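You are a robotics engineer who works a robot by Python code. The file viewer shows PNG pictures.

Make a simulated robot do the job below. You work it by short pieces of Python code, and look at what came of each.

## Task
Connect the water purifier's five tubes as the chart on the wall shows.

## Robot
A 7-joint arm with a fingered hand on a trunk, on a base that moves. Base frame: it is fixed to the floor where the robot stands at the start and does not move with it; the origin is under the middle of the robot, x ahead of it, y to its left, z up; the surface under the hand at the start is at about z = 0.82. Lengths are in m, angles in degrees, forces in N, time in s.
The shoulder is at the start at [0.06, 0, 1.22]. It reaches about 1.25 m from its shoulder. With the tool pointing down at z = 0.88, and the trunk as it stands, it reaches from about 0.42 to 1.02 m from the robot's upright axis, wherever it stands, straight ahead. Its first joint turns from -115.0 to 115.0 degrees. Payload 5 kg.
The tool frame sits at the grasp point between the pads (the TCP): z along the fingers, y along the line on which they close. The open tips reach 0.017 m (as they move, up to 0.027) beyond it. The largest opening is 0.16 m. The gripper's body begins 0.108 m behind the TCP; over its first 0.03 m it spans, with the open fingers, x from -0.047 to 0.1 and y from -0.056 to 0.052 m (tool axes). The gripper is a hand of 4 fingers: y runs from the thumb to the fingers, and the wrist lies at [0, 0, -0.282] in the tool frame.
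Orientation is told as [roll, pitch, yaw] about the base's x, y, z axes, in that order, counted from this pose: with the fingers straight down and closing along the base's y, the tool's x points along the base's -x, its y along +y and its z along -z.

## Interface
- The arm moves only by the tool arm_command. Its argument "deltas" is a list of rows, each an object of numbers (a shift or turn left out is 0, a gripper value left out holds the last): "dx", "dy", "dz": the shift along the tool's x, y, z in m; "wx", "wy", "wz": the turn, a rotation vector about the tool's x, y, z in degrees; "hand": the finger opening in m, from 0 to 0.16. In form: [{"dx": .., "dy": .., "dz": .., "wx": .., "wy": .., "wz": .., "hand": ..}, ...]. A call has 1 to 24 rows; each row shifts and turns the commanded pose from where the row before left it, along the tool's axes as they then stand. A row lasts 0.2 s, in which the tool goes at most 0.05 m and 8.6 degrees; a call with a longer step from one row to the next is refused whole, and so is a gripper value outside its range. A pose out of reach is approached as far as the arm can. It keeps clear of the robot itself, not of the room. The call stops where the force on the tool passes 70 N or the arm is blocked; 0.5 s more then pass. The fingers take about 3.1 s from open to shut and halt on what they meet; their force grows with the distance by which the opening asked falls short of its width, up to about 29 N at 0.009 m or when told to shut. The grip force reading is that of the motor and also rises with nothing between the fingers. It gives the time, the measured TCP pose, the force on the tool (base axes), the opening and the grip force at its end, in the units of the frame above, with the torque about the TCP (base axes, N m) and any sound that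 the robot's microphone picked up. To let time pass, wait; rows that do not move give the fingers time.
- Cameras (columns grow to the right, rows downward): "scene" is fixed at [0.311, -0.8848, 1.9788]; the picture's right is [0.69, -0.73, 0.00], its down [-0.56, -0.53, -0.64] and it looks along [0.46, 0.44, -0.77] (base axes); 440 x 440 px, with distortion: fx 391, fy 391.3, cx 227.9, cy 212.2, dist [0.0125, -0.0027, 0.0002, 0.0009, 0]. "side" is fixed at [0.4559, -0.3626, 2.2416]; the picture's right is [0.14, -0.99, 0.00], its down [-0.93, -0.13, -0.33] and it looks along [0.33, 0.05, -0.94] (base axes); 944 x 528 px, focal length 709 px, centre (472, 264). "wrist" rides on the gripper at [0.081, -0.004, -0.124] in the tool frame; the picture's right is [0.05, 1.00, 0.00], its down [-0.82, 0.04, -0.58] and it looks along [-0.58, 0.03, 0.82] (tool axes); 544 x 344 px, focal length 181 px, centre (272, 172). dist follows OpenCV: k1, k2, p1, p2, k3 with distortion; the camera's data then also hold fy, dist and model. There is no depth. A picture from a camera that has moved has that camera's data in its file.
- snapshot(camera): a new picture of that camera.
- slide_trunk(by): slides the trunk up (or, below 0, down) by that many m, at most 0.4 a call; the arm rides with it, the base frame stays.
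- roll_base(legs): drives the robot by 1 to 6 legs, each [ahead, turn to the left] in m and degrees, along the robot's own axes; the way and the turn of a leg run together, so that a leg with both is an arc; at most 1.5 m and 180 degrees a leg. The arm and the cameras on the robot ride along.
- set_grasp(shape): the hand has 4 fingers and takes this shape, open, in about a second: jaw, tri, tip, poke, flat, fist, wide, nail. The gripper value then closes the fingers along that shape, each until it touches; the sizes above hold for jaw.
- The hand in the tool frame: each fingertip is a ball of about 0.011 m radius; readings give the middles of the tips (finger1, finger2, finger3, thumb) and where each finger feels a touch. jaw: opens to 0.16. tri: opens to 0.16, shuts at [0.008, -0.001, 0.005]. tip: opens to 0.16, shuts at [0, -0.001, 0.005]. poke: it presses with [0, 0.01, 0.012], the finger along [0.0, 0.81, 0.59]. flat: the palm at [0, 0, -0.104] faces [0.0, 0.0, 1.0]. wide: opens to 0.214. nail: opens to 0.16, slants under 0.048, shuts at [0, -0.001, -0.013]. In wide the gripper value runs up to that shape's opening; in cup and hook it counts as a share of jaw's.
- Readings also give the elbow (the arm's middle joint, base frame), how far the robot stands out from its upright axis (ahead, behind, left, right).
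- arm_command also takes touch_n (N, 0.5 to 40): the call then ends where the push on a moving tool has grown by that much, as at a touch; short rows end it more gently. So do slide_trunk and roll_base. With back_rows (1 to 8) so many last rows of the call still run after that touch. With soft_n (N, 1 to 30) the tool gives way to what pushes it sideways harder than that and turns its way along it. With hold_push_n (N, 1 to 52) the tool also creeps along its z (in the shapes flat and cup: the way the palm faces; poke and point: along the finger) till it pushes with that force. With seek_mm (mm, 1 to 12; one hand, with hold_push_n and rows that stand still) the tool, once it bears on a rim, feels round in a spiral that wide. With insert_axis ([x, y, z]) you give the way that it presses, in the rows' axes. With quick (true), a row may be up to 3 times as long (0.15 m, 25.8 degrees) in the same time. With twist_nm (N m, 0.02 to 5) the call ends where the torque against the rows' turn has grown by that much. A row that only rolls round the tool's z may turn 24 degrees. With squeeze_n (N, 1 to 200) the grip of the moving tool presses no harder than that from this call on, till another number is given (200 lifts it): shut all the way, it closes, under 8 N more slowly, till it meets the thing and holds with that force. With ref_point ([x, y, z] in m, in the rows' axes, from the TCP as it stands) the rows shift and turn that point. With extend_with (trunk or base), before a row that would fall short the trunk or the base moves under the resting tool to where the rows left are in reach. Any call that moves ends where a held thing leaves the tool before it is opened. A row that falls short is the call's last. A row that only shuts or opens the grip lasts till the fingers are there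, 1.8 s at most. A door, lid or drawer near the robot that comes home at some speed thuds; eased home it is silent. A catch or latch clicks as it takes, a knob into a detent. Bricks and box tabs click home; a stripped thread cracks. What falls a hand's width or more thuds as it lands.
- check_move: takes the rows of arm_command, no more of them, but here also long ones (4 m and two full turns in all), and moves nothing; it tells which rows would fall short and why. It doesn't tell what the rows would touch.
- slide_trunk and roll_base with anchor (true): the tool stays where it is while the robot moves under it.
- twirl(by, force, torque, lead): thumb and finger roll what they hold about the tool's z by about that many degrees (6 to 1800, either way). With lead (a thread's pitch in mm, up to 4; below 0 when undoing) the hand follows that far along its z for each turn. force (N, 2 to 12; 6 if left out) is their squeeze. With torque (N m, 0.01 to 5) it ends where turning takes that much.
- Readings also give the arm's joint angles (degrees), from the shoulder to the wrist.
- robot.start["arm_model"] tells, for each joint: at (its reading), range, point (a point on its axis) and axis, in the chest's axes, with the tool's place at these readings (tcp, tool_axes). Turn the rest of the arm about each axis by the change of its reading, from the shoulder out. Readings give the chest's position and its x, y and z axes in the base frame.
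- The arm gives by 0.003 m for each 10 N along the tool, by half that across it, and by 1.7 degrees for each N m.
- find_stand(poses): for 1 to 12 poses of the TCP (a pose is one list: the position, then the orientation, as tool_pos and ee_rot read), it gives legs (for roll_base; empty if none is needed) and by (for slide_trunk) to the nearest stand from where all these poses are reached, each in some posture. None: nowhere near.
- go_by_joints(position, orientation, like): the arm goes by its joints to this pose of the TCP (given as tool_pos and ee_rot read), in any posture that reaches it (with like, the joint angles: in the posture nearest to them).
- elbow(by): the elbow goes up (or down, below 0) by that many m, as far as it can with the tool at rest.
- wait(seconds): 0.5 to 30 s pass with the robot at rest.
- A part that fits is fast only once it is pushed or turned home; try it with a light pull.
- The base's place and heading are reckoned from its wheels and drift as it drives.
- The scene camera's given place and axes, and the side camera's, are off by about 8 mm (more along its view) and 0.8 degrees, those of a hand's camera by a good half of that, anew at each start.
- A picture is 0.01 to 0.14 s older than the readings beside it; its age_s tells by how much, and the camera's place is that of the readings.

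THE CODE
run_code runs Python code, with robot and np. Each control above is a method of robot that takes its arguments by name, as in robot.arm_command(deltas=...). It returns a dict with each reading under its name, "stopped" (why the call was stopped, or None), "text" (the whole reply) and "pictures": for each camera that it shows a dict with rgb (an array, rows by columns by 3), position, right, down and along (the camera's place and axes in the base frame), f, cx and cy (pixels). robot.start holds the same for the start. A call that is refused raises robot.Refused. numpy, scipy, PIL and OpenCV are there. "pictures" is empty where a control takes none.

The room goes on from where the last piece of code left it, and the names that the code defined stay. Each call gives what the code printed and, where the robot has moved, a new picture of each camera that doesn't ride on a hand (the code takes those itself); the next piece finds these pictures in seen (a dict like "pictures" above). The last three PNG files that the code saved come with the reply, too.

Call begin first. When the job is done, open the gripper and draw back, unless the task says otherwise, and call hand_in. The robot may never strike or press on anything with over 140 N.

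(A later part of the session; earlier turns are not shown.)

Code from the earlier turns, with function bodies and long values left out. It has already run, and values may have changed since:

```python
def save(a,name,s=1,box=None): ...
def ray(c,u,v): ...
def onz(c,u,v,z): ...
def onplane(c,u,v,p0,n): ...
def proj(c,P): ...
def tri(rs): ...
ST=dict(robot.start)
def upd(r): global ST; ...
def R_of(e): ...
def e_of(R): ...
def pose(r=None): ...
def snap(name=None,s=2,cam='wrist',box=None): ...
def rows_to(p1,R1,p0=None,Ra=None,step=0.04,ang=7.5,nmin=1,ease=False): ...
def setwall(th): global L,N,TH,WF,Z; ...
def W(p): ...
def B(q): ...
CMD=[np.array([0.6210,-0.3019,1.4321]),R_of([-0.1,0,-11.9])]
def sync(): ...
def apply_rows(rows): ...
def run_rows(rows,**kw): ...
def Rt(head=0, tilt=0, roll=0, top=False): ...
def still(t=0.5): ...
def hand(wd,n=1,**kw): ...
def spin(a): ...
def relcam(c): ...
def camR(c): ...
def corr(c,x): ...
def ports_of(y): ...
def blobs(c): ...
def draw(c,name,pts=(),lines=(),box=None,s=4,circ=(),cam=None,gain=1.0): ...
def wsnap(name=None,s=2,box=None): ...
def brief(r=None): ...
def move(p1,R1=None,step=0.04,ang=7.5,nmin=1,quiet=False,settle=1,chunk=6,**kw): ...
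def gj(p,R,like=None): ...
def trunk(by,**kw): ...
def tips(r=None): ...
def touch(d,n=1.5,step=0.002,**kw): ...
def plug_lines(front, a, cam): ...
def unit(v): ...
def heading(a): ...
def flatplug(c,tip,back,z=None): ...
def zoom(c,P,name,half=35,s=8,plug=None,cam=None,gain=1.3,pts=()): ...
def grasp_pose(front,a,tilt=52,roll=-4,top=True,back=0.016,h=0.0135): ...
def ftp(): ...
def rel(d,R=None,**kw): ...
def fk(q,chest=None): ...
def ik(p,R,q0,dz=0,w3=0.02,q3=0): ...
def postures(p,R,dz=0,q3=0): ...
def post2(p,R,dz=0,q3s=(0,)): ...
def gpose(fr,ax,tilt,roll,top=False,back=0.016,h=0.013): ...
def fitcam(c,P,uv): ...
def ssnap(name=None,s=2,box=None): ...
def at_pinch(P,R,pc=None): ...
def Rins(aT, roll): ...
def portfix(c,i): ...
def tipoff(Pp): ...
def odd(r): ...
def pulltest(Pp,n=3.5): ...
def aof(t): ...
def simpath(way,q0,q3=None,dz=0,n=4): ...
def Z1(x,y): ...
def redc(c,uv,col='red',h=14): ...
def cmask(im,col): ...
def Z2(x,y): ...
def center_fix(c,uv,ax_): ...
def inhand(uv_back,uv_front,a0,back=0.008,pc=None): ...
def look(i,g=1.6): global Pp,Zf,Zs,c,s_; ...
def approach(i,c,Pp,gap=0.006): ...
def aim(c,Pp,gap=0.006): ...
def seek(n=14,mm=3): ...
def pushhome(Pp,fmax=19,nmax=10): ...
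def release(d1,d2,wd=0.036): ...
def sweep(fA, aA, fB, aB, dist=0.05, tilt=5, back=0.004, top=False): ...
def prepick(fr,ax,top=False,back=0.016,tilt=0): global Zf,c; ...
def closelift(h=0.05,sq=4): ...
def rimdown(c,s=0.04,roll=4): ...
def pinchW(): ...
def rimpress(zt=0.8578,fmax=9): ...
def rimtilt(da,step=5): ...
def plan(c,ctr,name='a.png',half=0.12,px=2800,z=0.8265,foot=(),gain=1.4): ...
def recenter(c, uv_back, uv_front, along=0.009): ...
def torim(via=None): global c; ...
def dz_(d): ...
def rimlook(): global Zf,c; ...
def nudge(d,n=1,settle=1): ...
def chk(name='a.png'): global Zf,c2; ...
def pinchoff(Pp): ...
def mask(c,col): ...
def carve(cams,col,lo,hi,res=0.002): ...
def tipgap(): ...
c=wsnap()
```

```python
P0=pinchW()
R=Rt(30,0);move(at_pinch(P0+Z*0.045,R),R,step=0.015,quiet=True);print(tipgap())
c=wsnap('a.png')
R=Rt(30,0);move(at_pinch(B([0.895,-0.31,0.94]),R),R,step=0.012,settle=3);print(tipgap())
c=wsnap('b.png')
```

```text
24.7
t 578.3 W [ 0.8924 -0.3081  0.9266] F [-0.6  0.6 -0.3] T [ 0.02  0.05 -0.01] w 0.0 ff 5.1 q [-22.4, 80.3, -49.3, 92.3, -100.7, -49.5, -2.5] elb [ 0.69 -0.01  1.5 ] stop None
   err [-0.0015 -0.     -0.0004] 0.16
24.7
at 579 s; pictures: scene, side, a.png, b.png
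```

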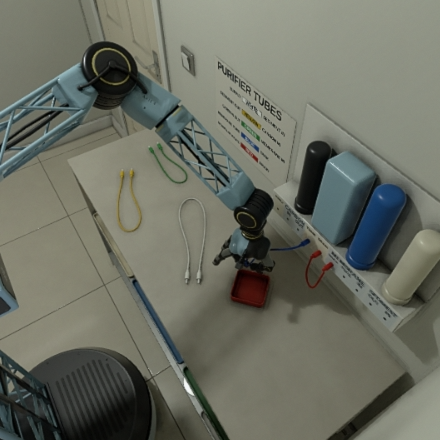

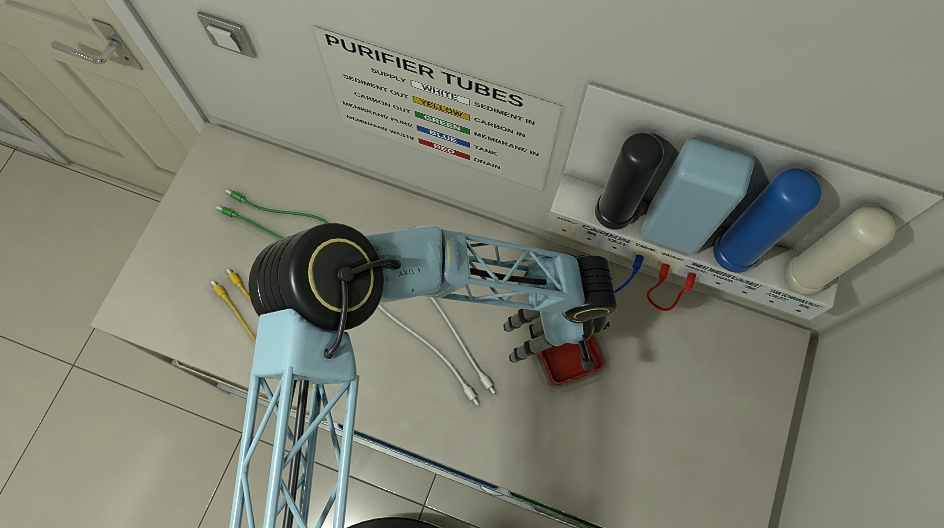

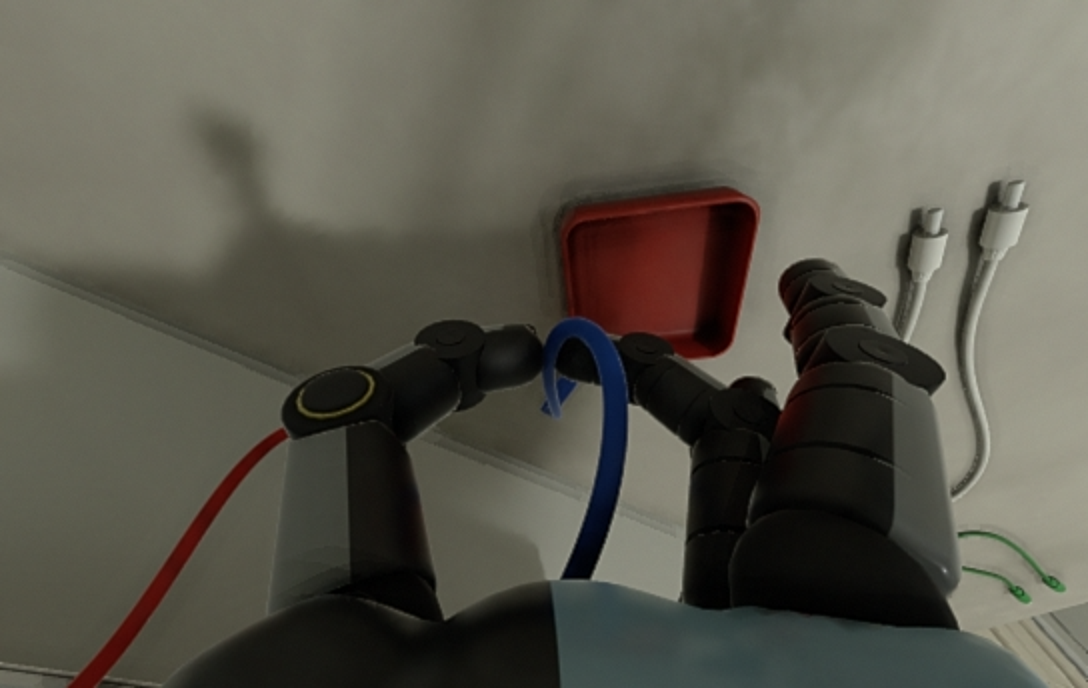

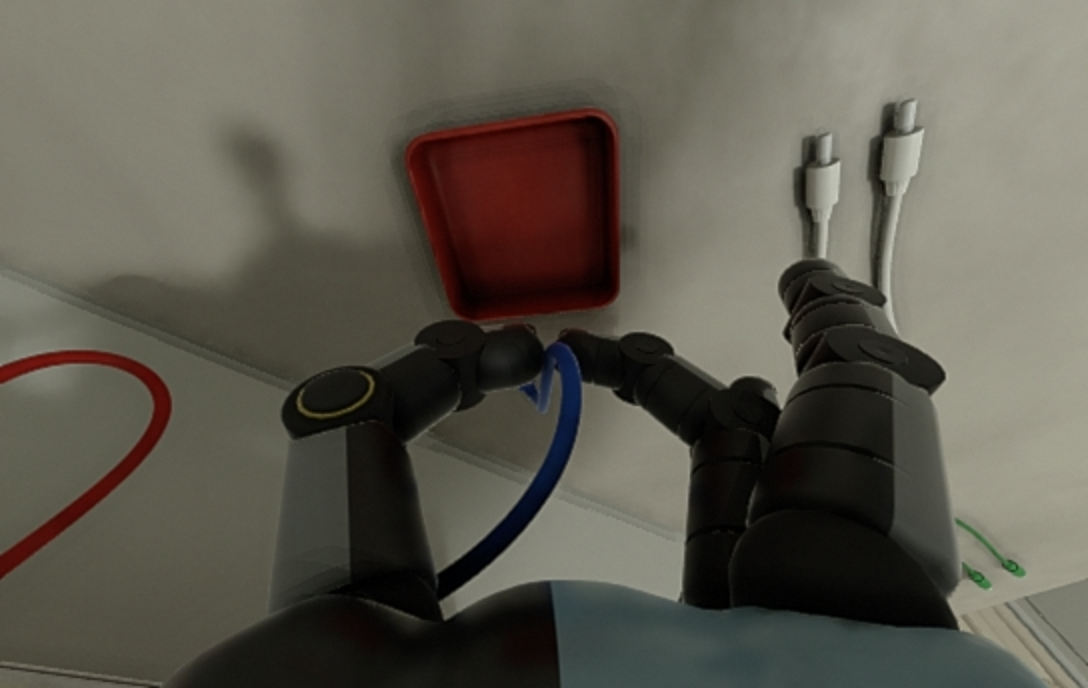

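```python
for z in (0.83,0.85,0.87): print(W(onz(c,542/2,408/2,z)), np.linalg.norm(onz(c,542/2,408/2,z)-pinchW()))
R=Rt(30,0)
move(at_pinch(B([0.915,-0.275,0.945]),R),R,step=0.012,settle=2);print(tipgap())
c=wsnap('a.png')
move(at_pinch(B([0.885,-0.285,0.90]),R),R,step=0.008,settle=3);print(tipgap())
c=wsnap('b.png')
```

```text
[ 1.0158 -0.2379  0.83  ] 0.17936265745635216
[ 0.9985 -0.2487  0.85  ] 0.15109117976782085
[ 0.9813 -0.2595  0.87  ] 0.12293492090372343
t 580.2 W [ 0.9144 -0.2735  0.9305] F [ 0.4 -0.7 -0.5] T [ 0.09  0.01 -0.02] w 0.0 ff 5.2 q [-24.9, 80.4, -49.7, 90.1, -102.4, -50.4, 2.8] elb [0.68 0.01 1.5 ] stop None
   err [ 0.0005 -0.0004 -0.0015] 0.16
24.7
t 582.8 W [ 0.8847 -0.2833  0.8883] F [ 1.6 -2.1  2.5] T [ 0.1   0.08 -0.05] w 0.0 ff 5.4 q [-23.4, 82.5, -46.8, 92.0, -98.4, -47.1, -2.3] elb [ 0.69 -0.    1.48] stop None
   err [ 0.0008 -0.0002  0.0013] 0.24
24.7
at 583 s; pictures: scene, side, a.png, b.png
```

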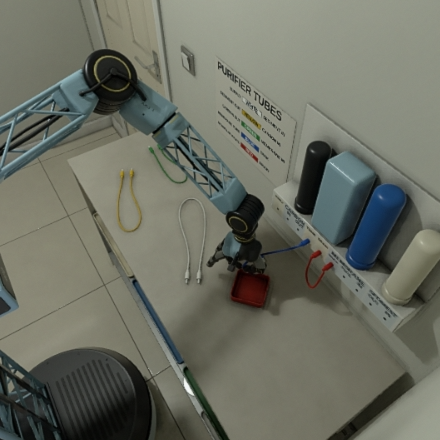

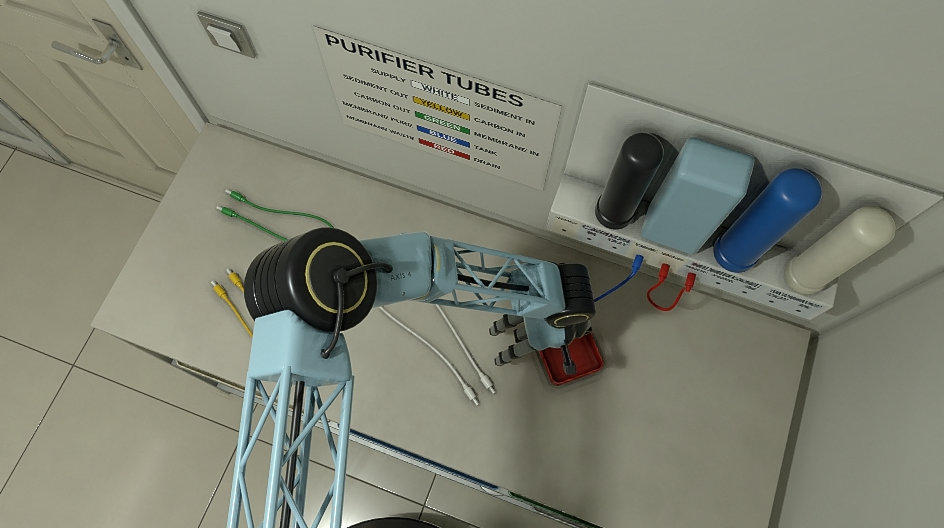

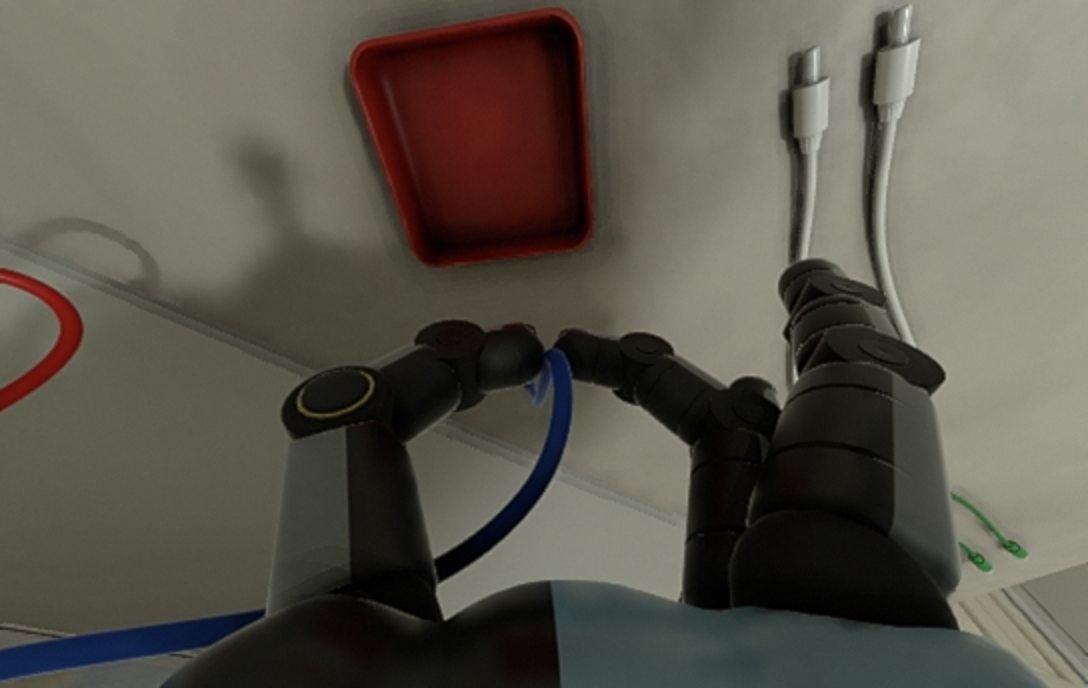

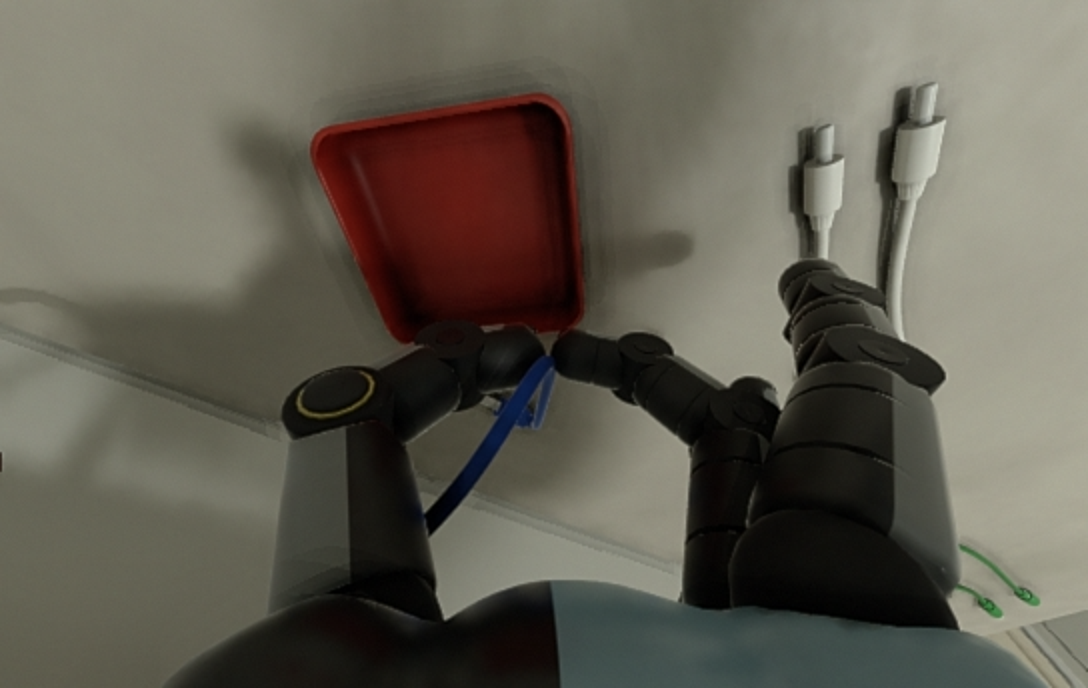

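```python
move(CMD[0]+B([0.004,-0.01,0.008]),step=0.006,quiet=True);brief()
hand(0.03,1);c=wsnap('a.png')
hand(0.09,0)
move(CMD[0]+B([-0.04,-0.02,0.05]),step=0.012,quiet=True)
move(CMD[0]+B([0.0,0.0,0.07]),step=0.02,settle=3)
c=wsnap('b.png')
```

```text
t 583.9 W [ 0.888  -0.2935  0.8952] F [-1.3 -0.5  0.3] T [ 0.01 -0.03 -0.02] w 0.0 ff 4.9 q [-22.8, 82.1, -47.4, 91.8, -98.9, -47.5, -2.6] elb [ 0.69 -0.01  1.48] stop None
t 591.0 W [ 0.848  -0.3145  1.0146] F [1.  0.  0.1] T [0.01 0.   0.  ] w 0.0898 ff 0.0 q [-25.7, 71.5, -53.0, 103.7, -102.8, -51.0, -7.3] elb [0.67 0.   1.58] stop None
   err [ 0.0001 -0.0014 -0.0004] 0.27
at 591 s; pictures: scene, side, a.png, b.png
```

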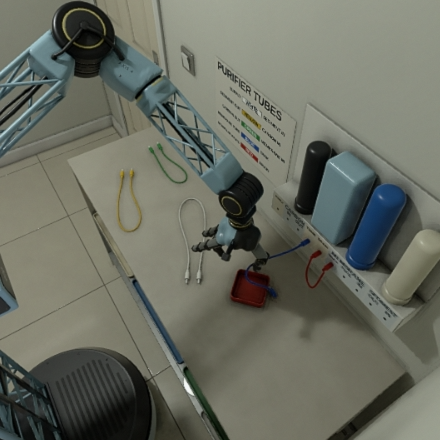

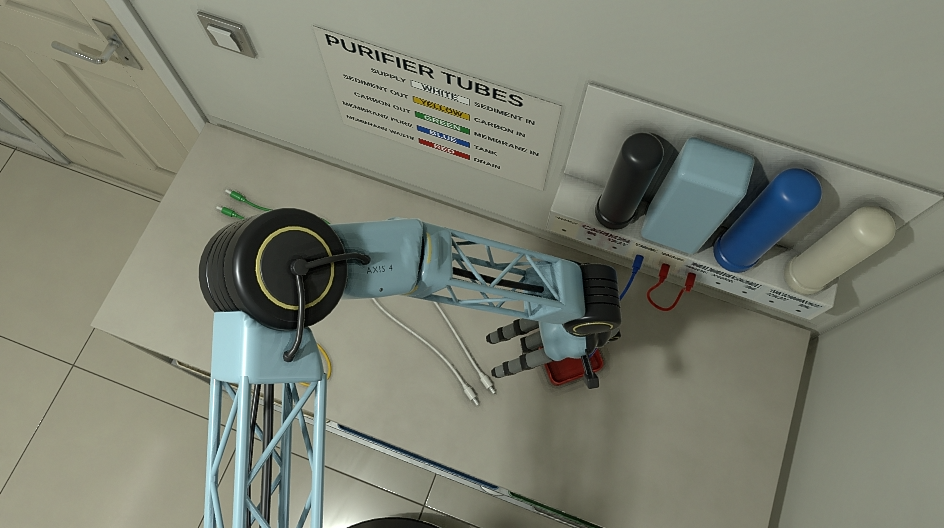

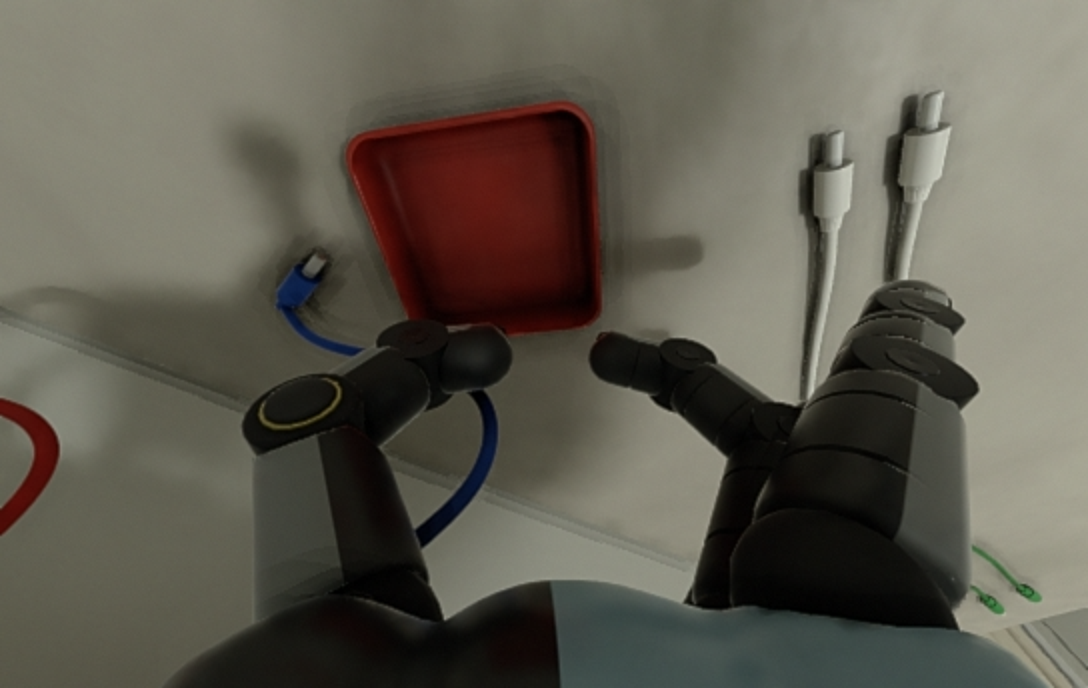

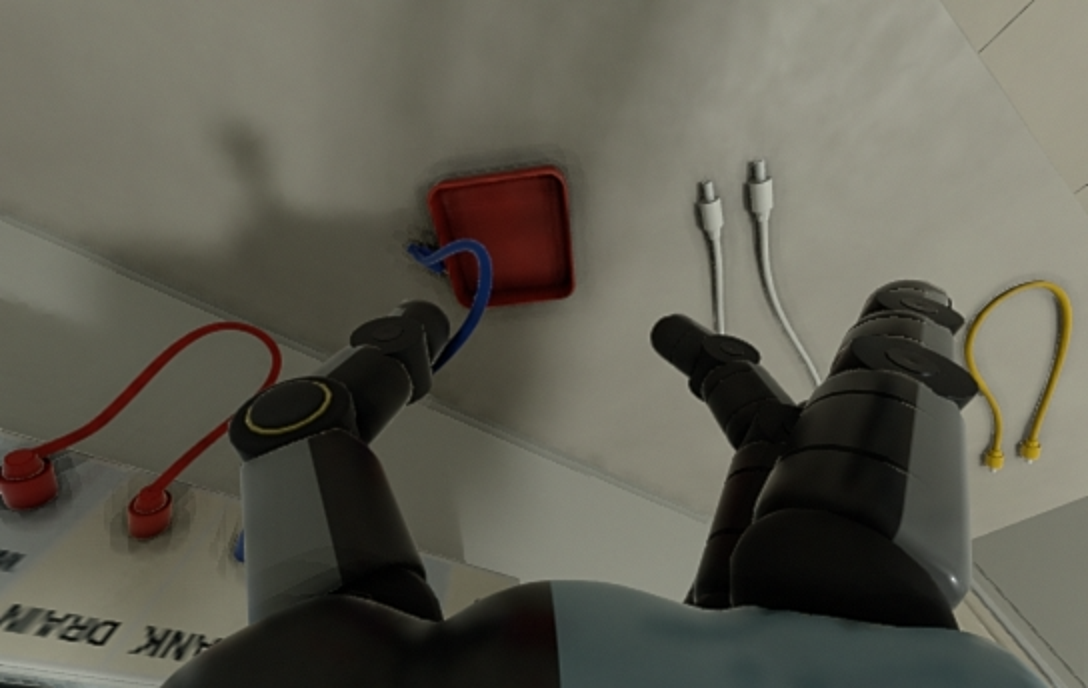

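```python
move(B([0.78,-0.33,1.08]),Rt(30,0),quiet=True)
move(B([0.80,-0.48,1.04]),Rt(30,0),quiet=True)
move(B([0.84,-0.53,0.95]),Rt(40,0),settle=4)
cA=wsnap('a.png')
s_=ssnap()
```

```text
t 595.8 W [ 0.8404 -0.5312  0.9514] F [-0.5  0.8 -0.2] T [-0.02  0.01  0.04] w 0.0899 ff 0.0 q [-3.1, 79.9, -51.4, 88.2, -104.1, -52.7, -26.8] elb [ 0.72 -0.18  1.5 ] stop None
   err [ 0.0004 -0.0012  0.0014] 0.16
at 596 s; pictures: scene, side, a.png
```

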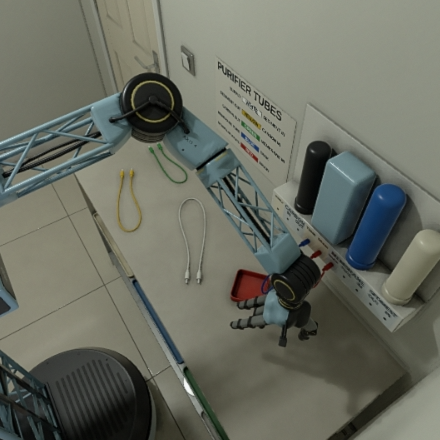

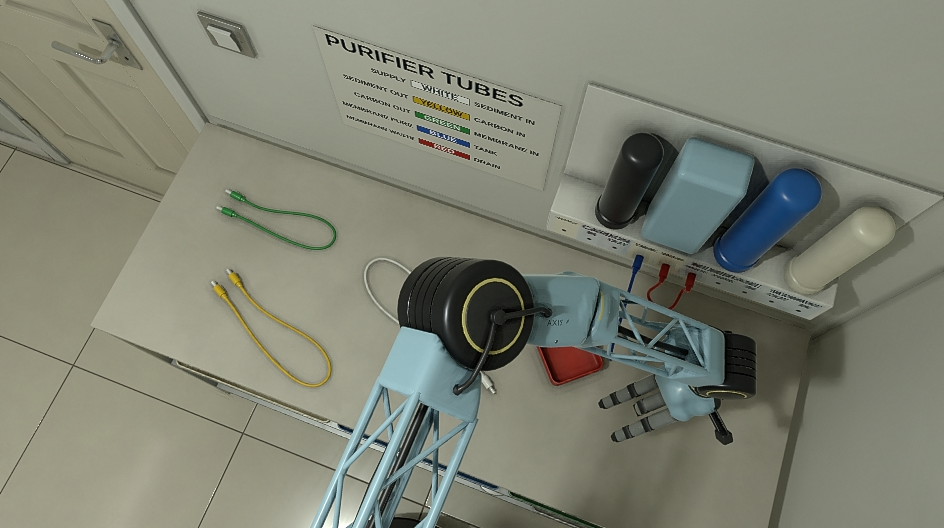

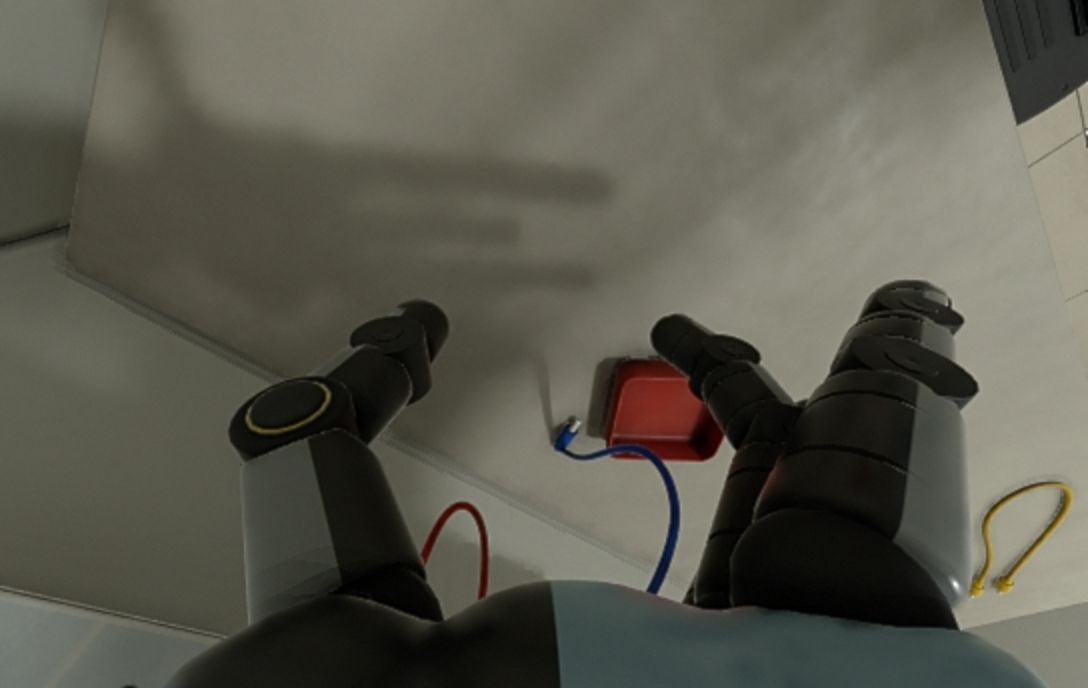

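```python
move(B([0.93,-0.52,0.93]),Rt(80,10),settle=4)
cB=wsnap('b.png')
PF=plan(cB,(0.94,-0.40),half=0.13,px=3000,gain=1.6)
s_=ssnap()
```

```text
t 597.9 W [ 0.93   -0.5211  0.9308] F [-0.5 -0.6  0.7] T [-0.01 -0.   -0.02] w 0.0899 ff 0.0 q [5.7, 83.5, -45.6, 68.3, -109.9, -61.1, -56.1] elb [ 0.71 -0.25  1.47] stop None
   err [-0.     -0.0011  0.0008] 0.35
at 598 s; pictures: scene, side, b.png, a.png
```

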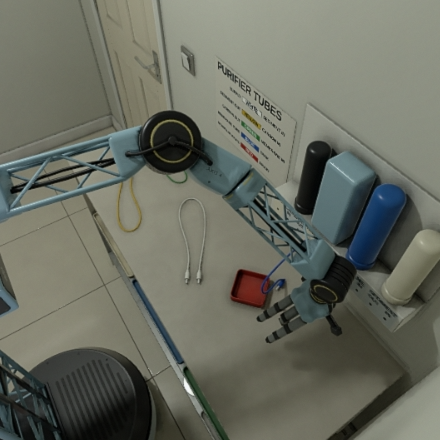

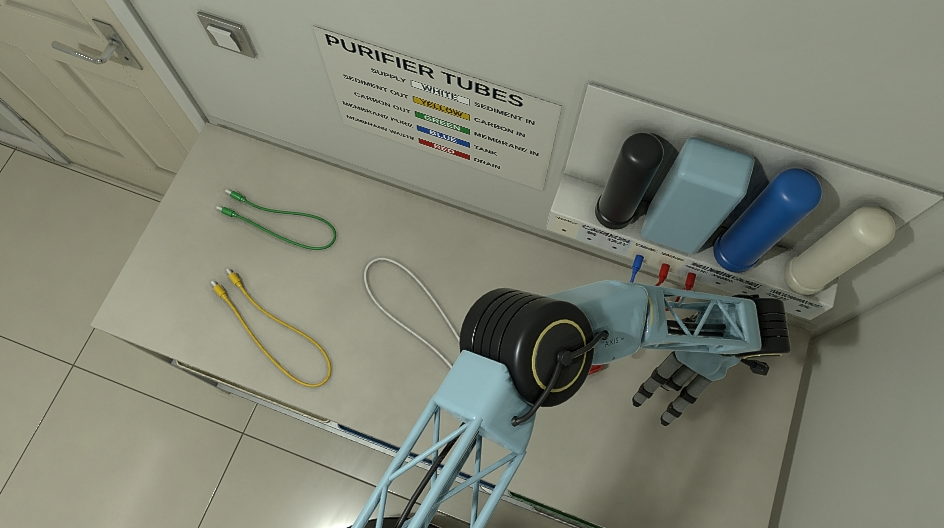

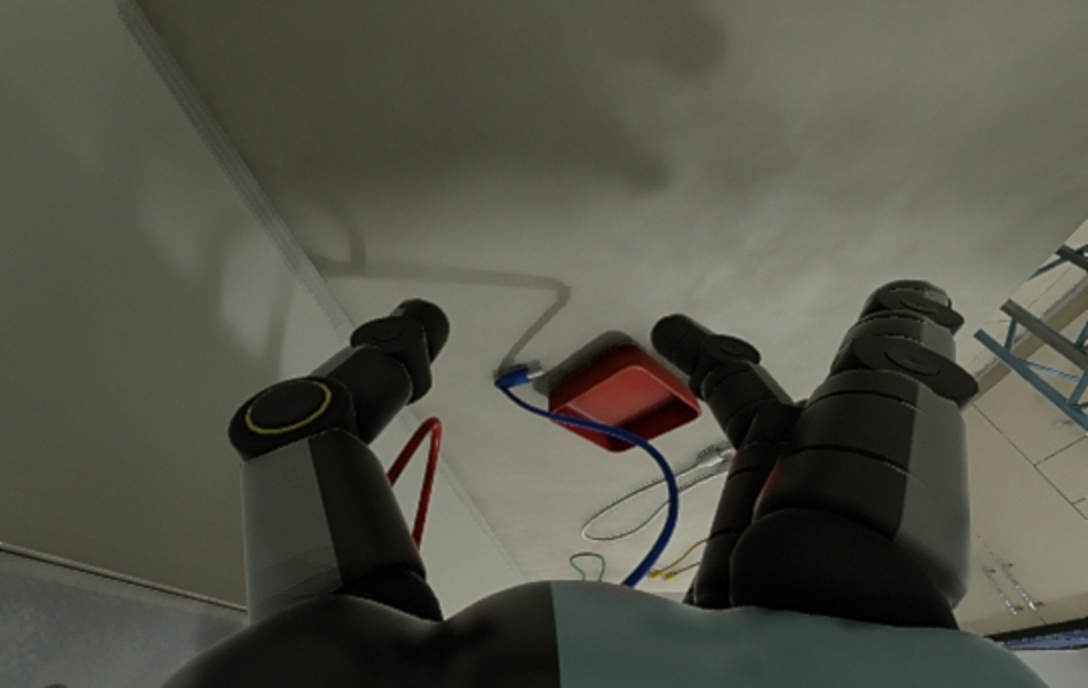

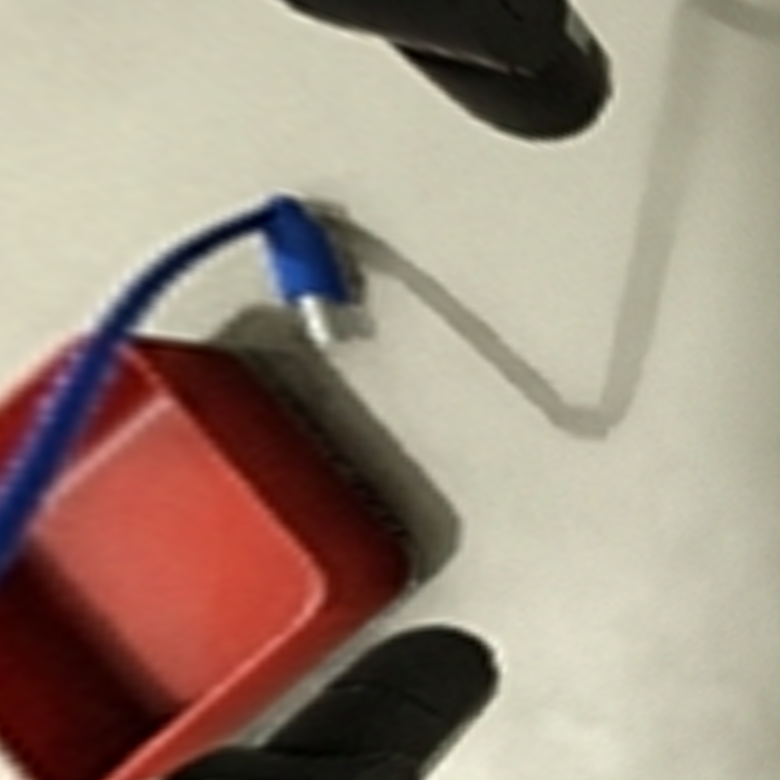

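```python
R=Rt(90,0)
th=lambda n,l,z=0.925:(B([n,l,z])-R@np.array(ST['fingertips'][3]),R)
move(B([0.85,-0.53,0.93]),R,quiet=True)
move(*th(0.90,-0.45),step=0.02,settle=2);c=wsnap('a.png')
for n_,l_ in((0.90,-0.385),(0.912,-0.345),(0.935,-0.315),(0.965,-0.295)):
    move(*th(n_,l_),step=0.01,quiet=True,settle=0);print(W(ST['wrist_force']).round(1))
still(0.5);c=wsnap('b.png')
```

```text
t 600.7 W [ 0.8437 -0.4517  0.9296] F [-0.3  0.   0.2] T [ 0.    0.   -0.03] w 0.0901 ff 0.1 q [-7.3, 76.8, -44.9, 93.2, -105.0, -45.5, -74.4] elb [ 0.71 -0.14  1.53] stop None
   err [ 0.0017 -0.0018  0.0007] 0.24
[-0.1 -0.5  1.1]
[ 0.5 -1.   0.1]
[-0.4  0.4 -0.4]
[-0.1  0.1  0.4]
at 608 s; pictures: scene, side, a.png, b.png
```

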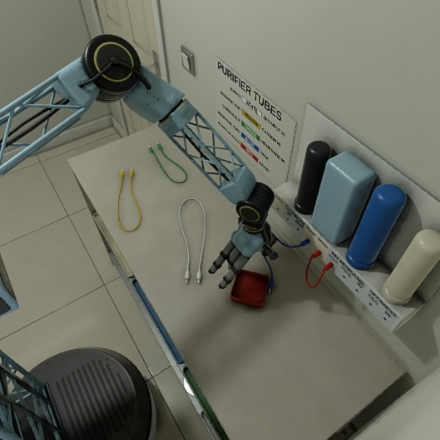

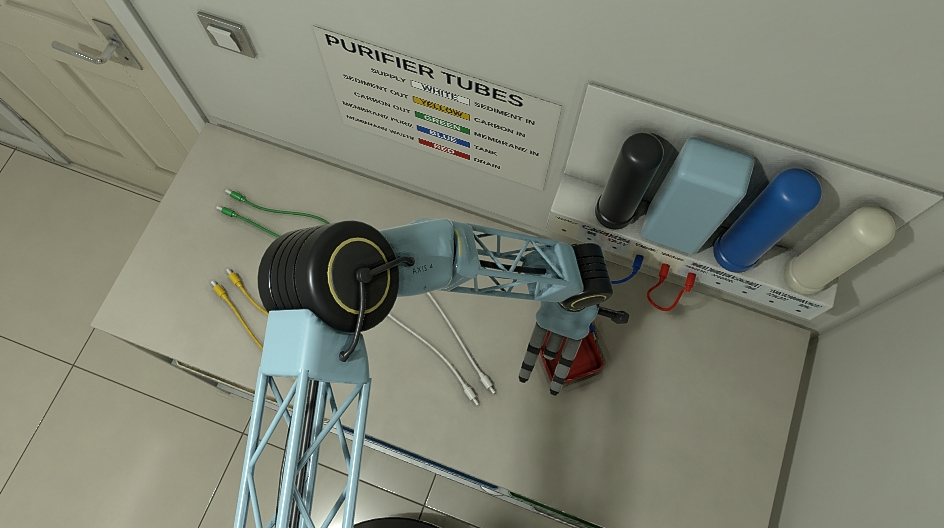

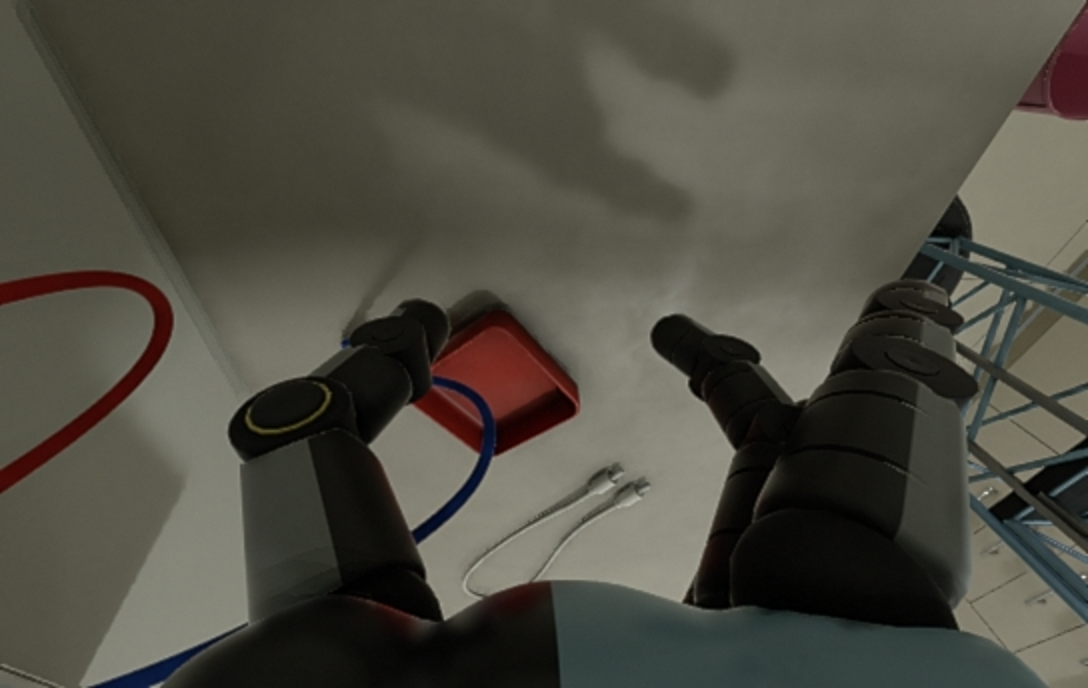

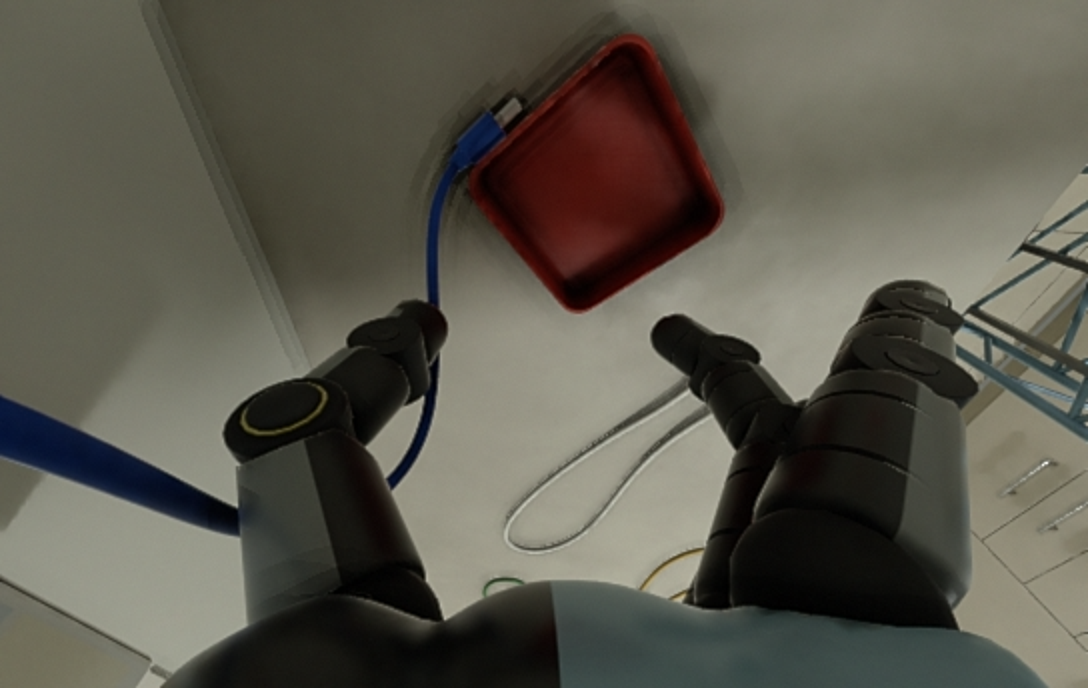

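```python
move(*th(0.90,-0.32),step=0.015,quiet=True,settle=0)
move(*th(0.86,-0.40,0.95),step=0.02,quiet=True,settle=0)
move(B([0.84,-0.47,0.97]),Rt(60,0),step=0.02,quiet=True,settle=0)
still(1.5);c=wsnap('b.png');brief()
```

```text
t 613.9 W [ 0.839  -0.4699  0.9686] F [ 0.7 -0.1 -0.3] T [-0.01  0.01  0.02] w 0.0903 ff 0.0 q [-8.3, 75.5, -49.5, 94.5, -105.0, -49.8, -45.6] elb [ 0.71 -0.13  1.54] stop None
at 614 s; pictures: scene, side, b.png
```

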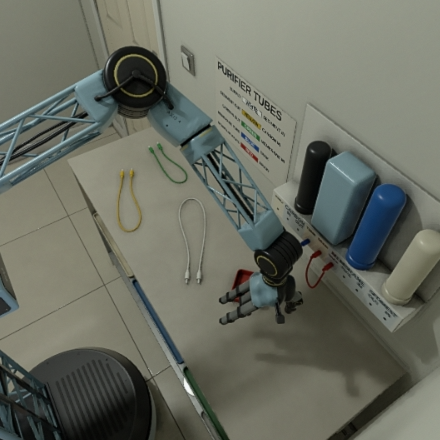

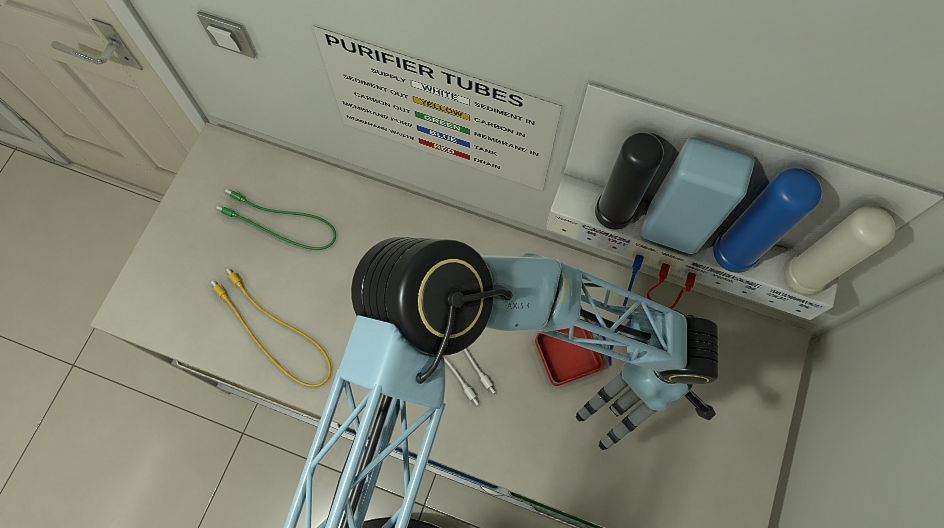

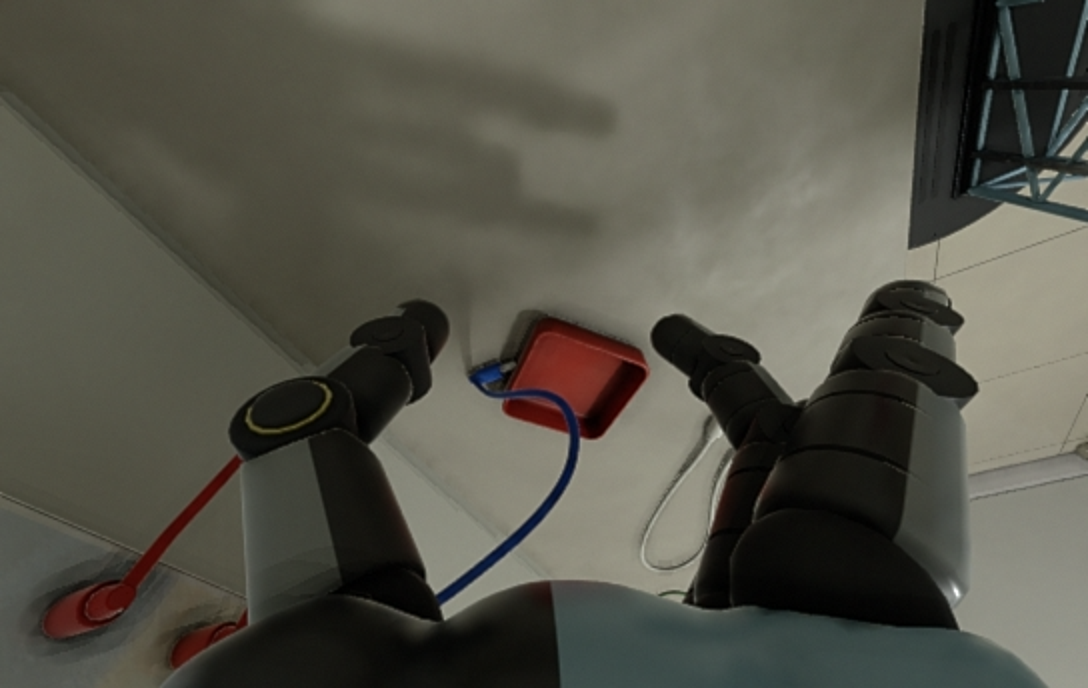

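```python
hand(0.036,0)
move(B([0.75,-0.42,1.03]),Rt(60,0),quiet=True,settle=0)
move(B([0.78,-0.24,1.03]),Rt(100,0),quiet=True,settle=0)
move(B([0.89,-0.25,0.885]),Rt(140,0),settle=2)
c=wsnap('a.png')
move(B([0.91,-0.36,0.885]),Rt(140,0),step=0.015,settle=4)
c=wsnap('b.png')
```

```text
t 621.0 W [ 0.8909 -0.248   0.8839] F [-0.2 -0.5  0.6] T [ 0.03 -0.04  0.  ] w 0.0367 ff 0.1 q [-19.7, 77.1, -36.2, 91.6, -109.0, -37.7, -106.3] elb [ 0.69 -0.03  1.52] stop None
   err [ 0.0009  0.002  -0.0011] 0.25
t 623.4 W [ 0.9117 -0.3615  0.8834] F [-0.  -0.3  0. ] T [-0.01 -0.01 -0.01] w 0.0367 ff 0.1 q [-10.5, 80.0, -38.9, 84.1, -111.9, -42.0, -109.2] elb [ 0.71 -0.11  1.5 ] stop None
   err [ 0.0017 -0.0015 -0.0016] 0.23
at 623 s; pictures: scene, side, a.png, b.png
```

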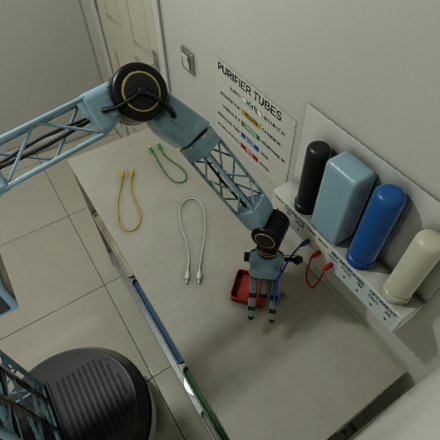

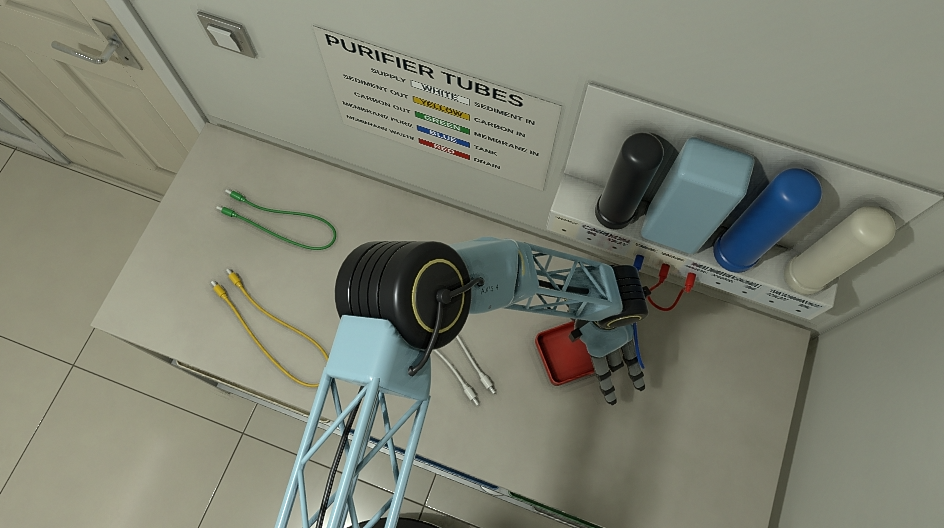

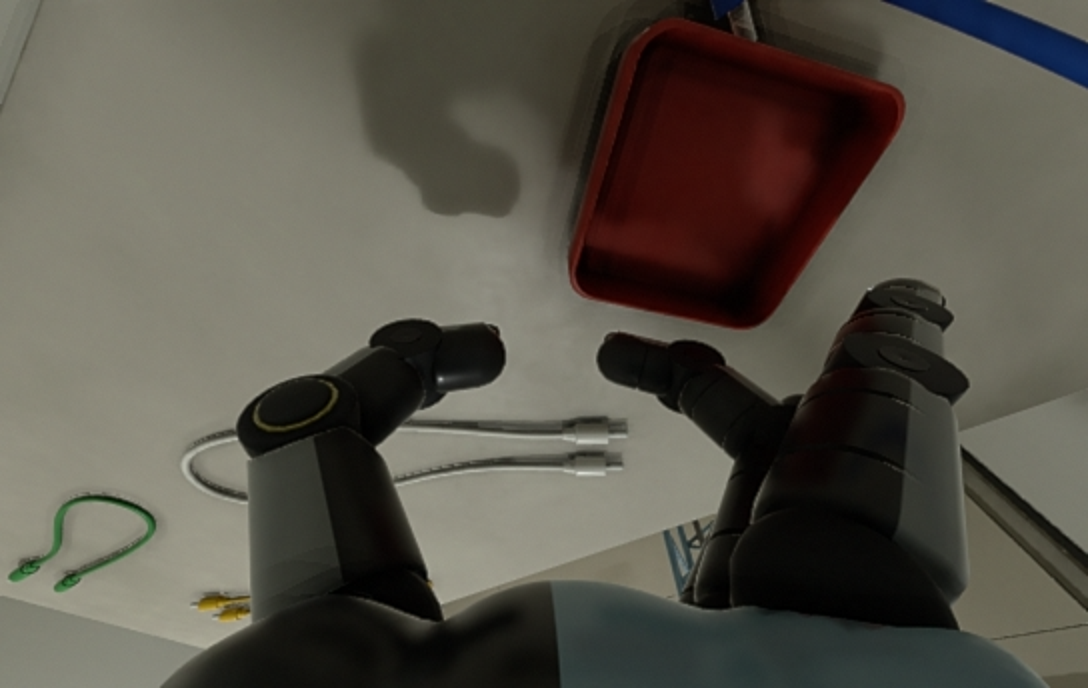

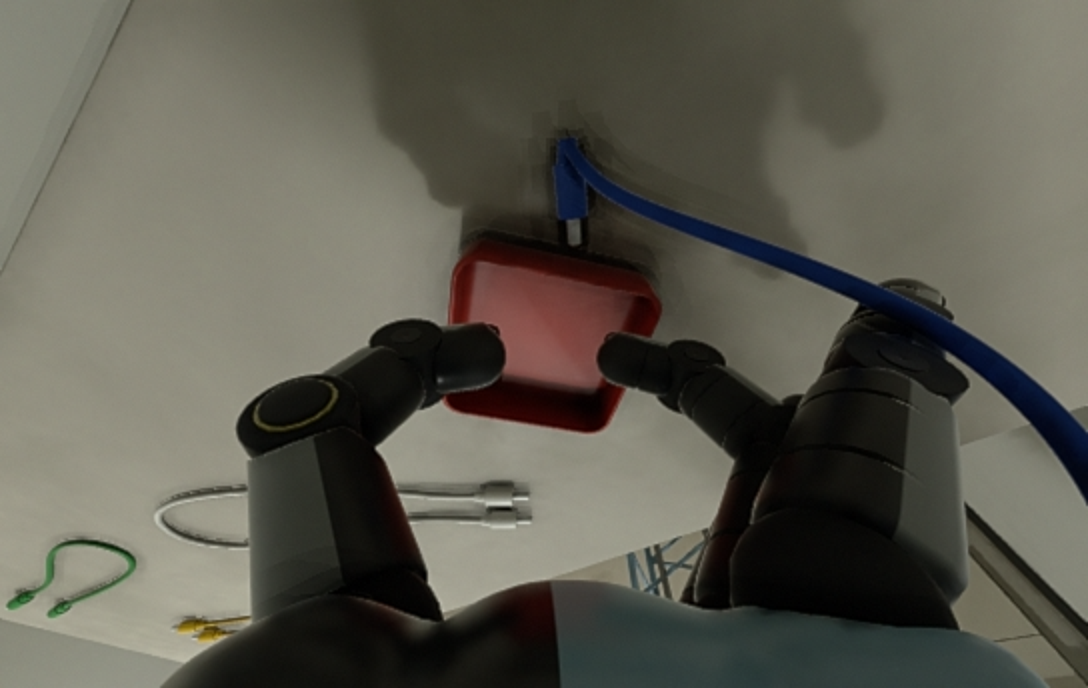

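```python
fr,ax=flatplug(c,(574/2,245/2),(567/2,165/2))
g=fr-ax*0.016
R=Rt(heading(ax),0);move(at_pinch(np.r_[g[:2],0.875],R),R,step=0.012,settle=4)
c=wsnap('b.png')
```

```text
len 0.0386 front [ 0.9355 -0.3906  0.8285] head 150.7
t 625.5 W [ 0.9504 -0.4008  0.8631] F [-0.9  0.8 -0.2] T [-0.11 -0.11  0.  ] w 0.0367 ff 0.1 q [-5.9, 84.9, -39.7, 73.1, -115.9, -44.7, -114.7] elb [ 0.72 -0.15  1.45] stop None
   err [ 0.002  -0.0005  0.0011] 0.26
at 626 s; pictures: scene, side, b.png
```

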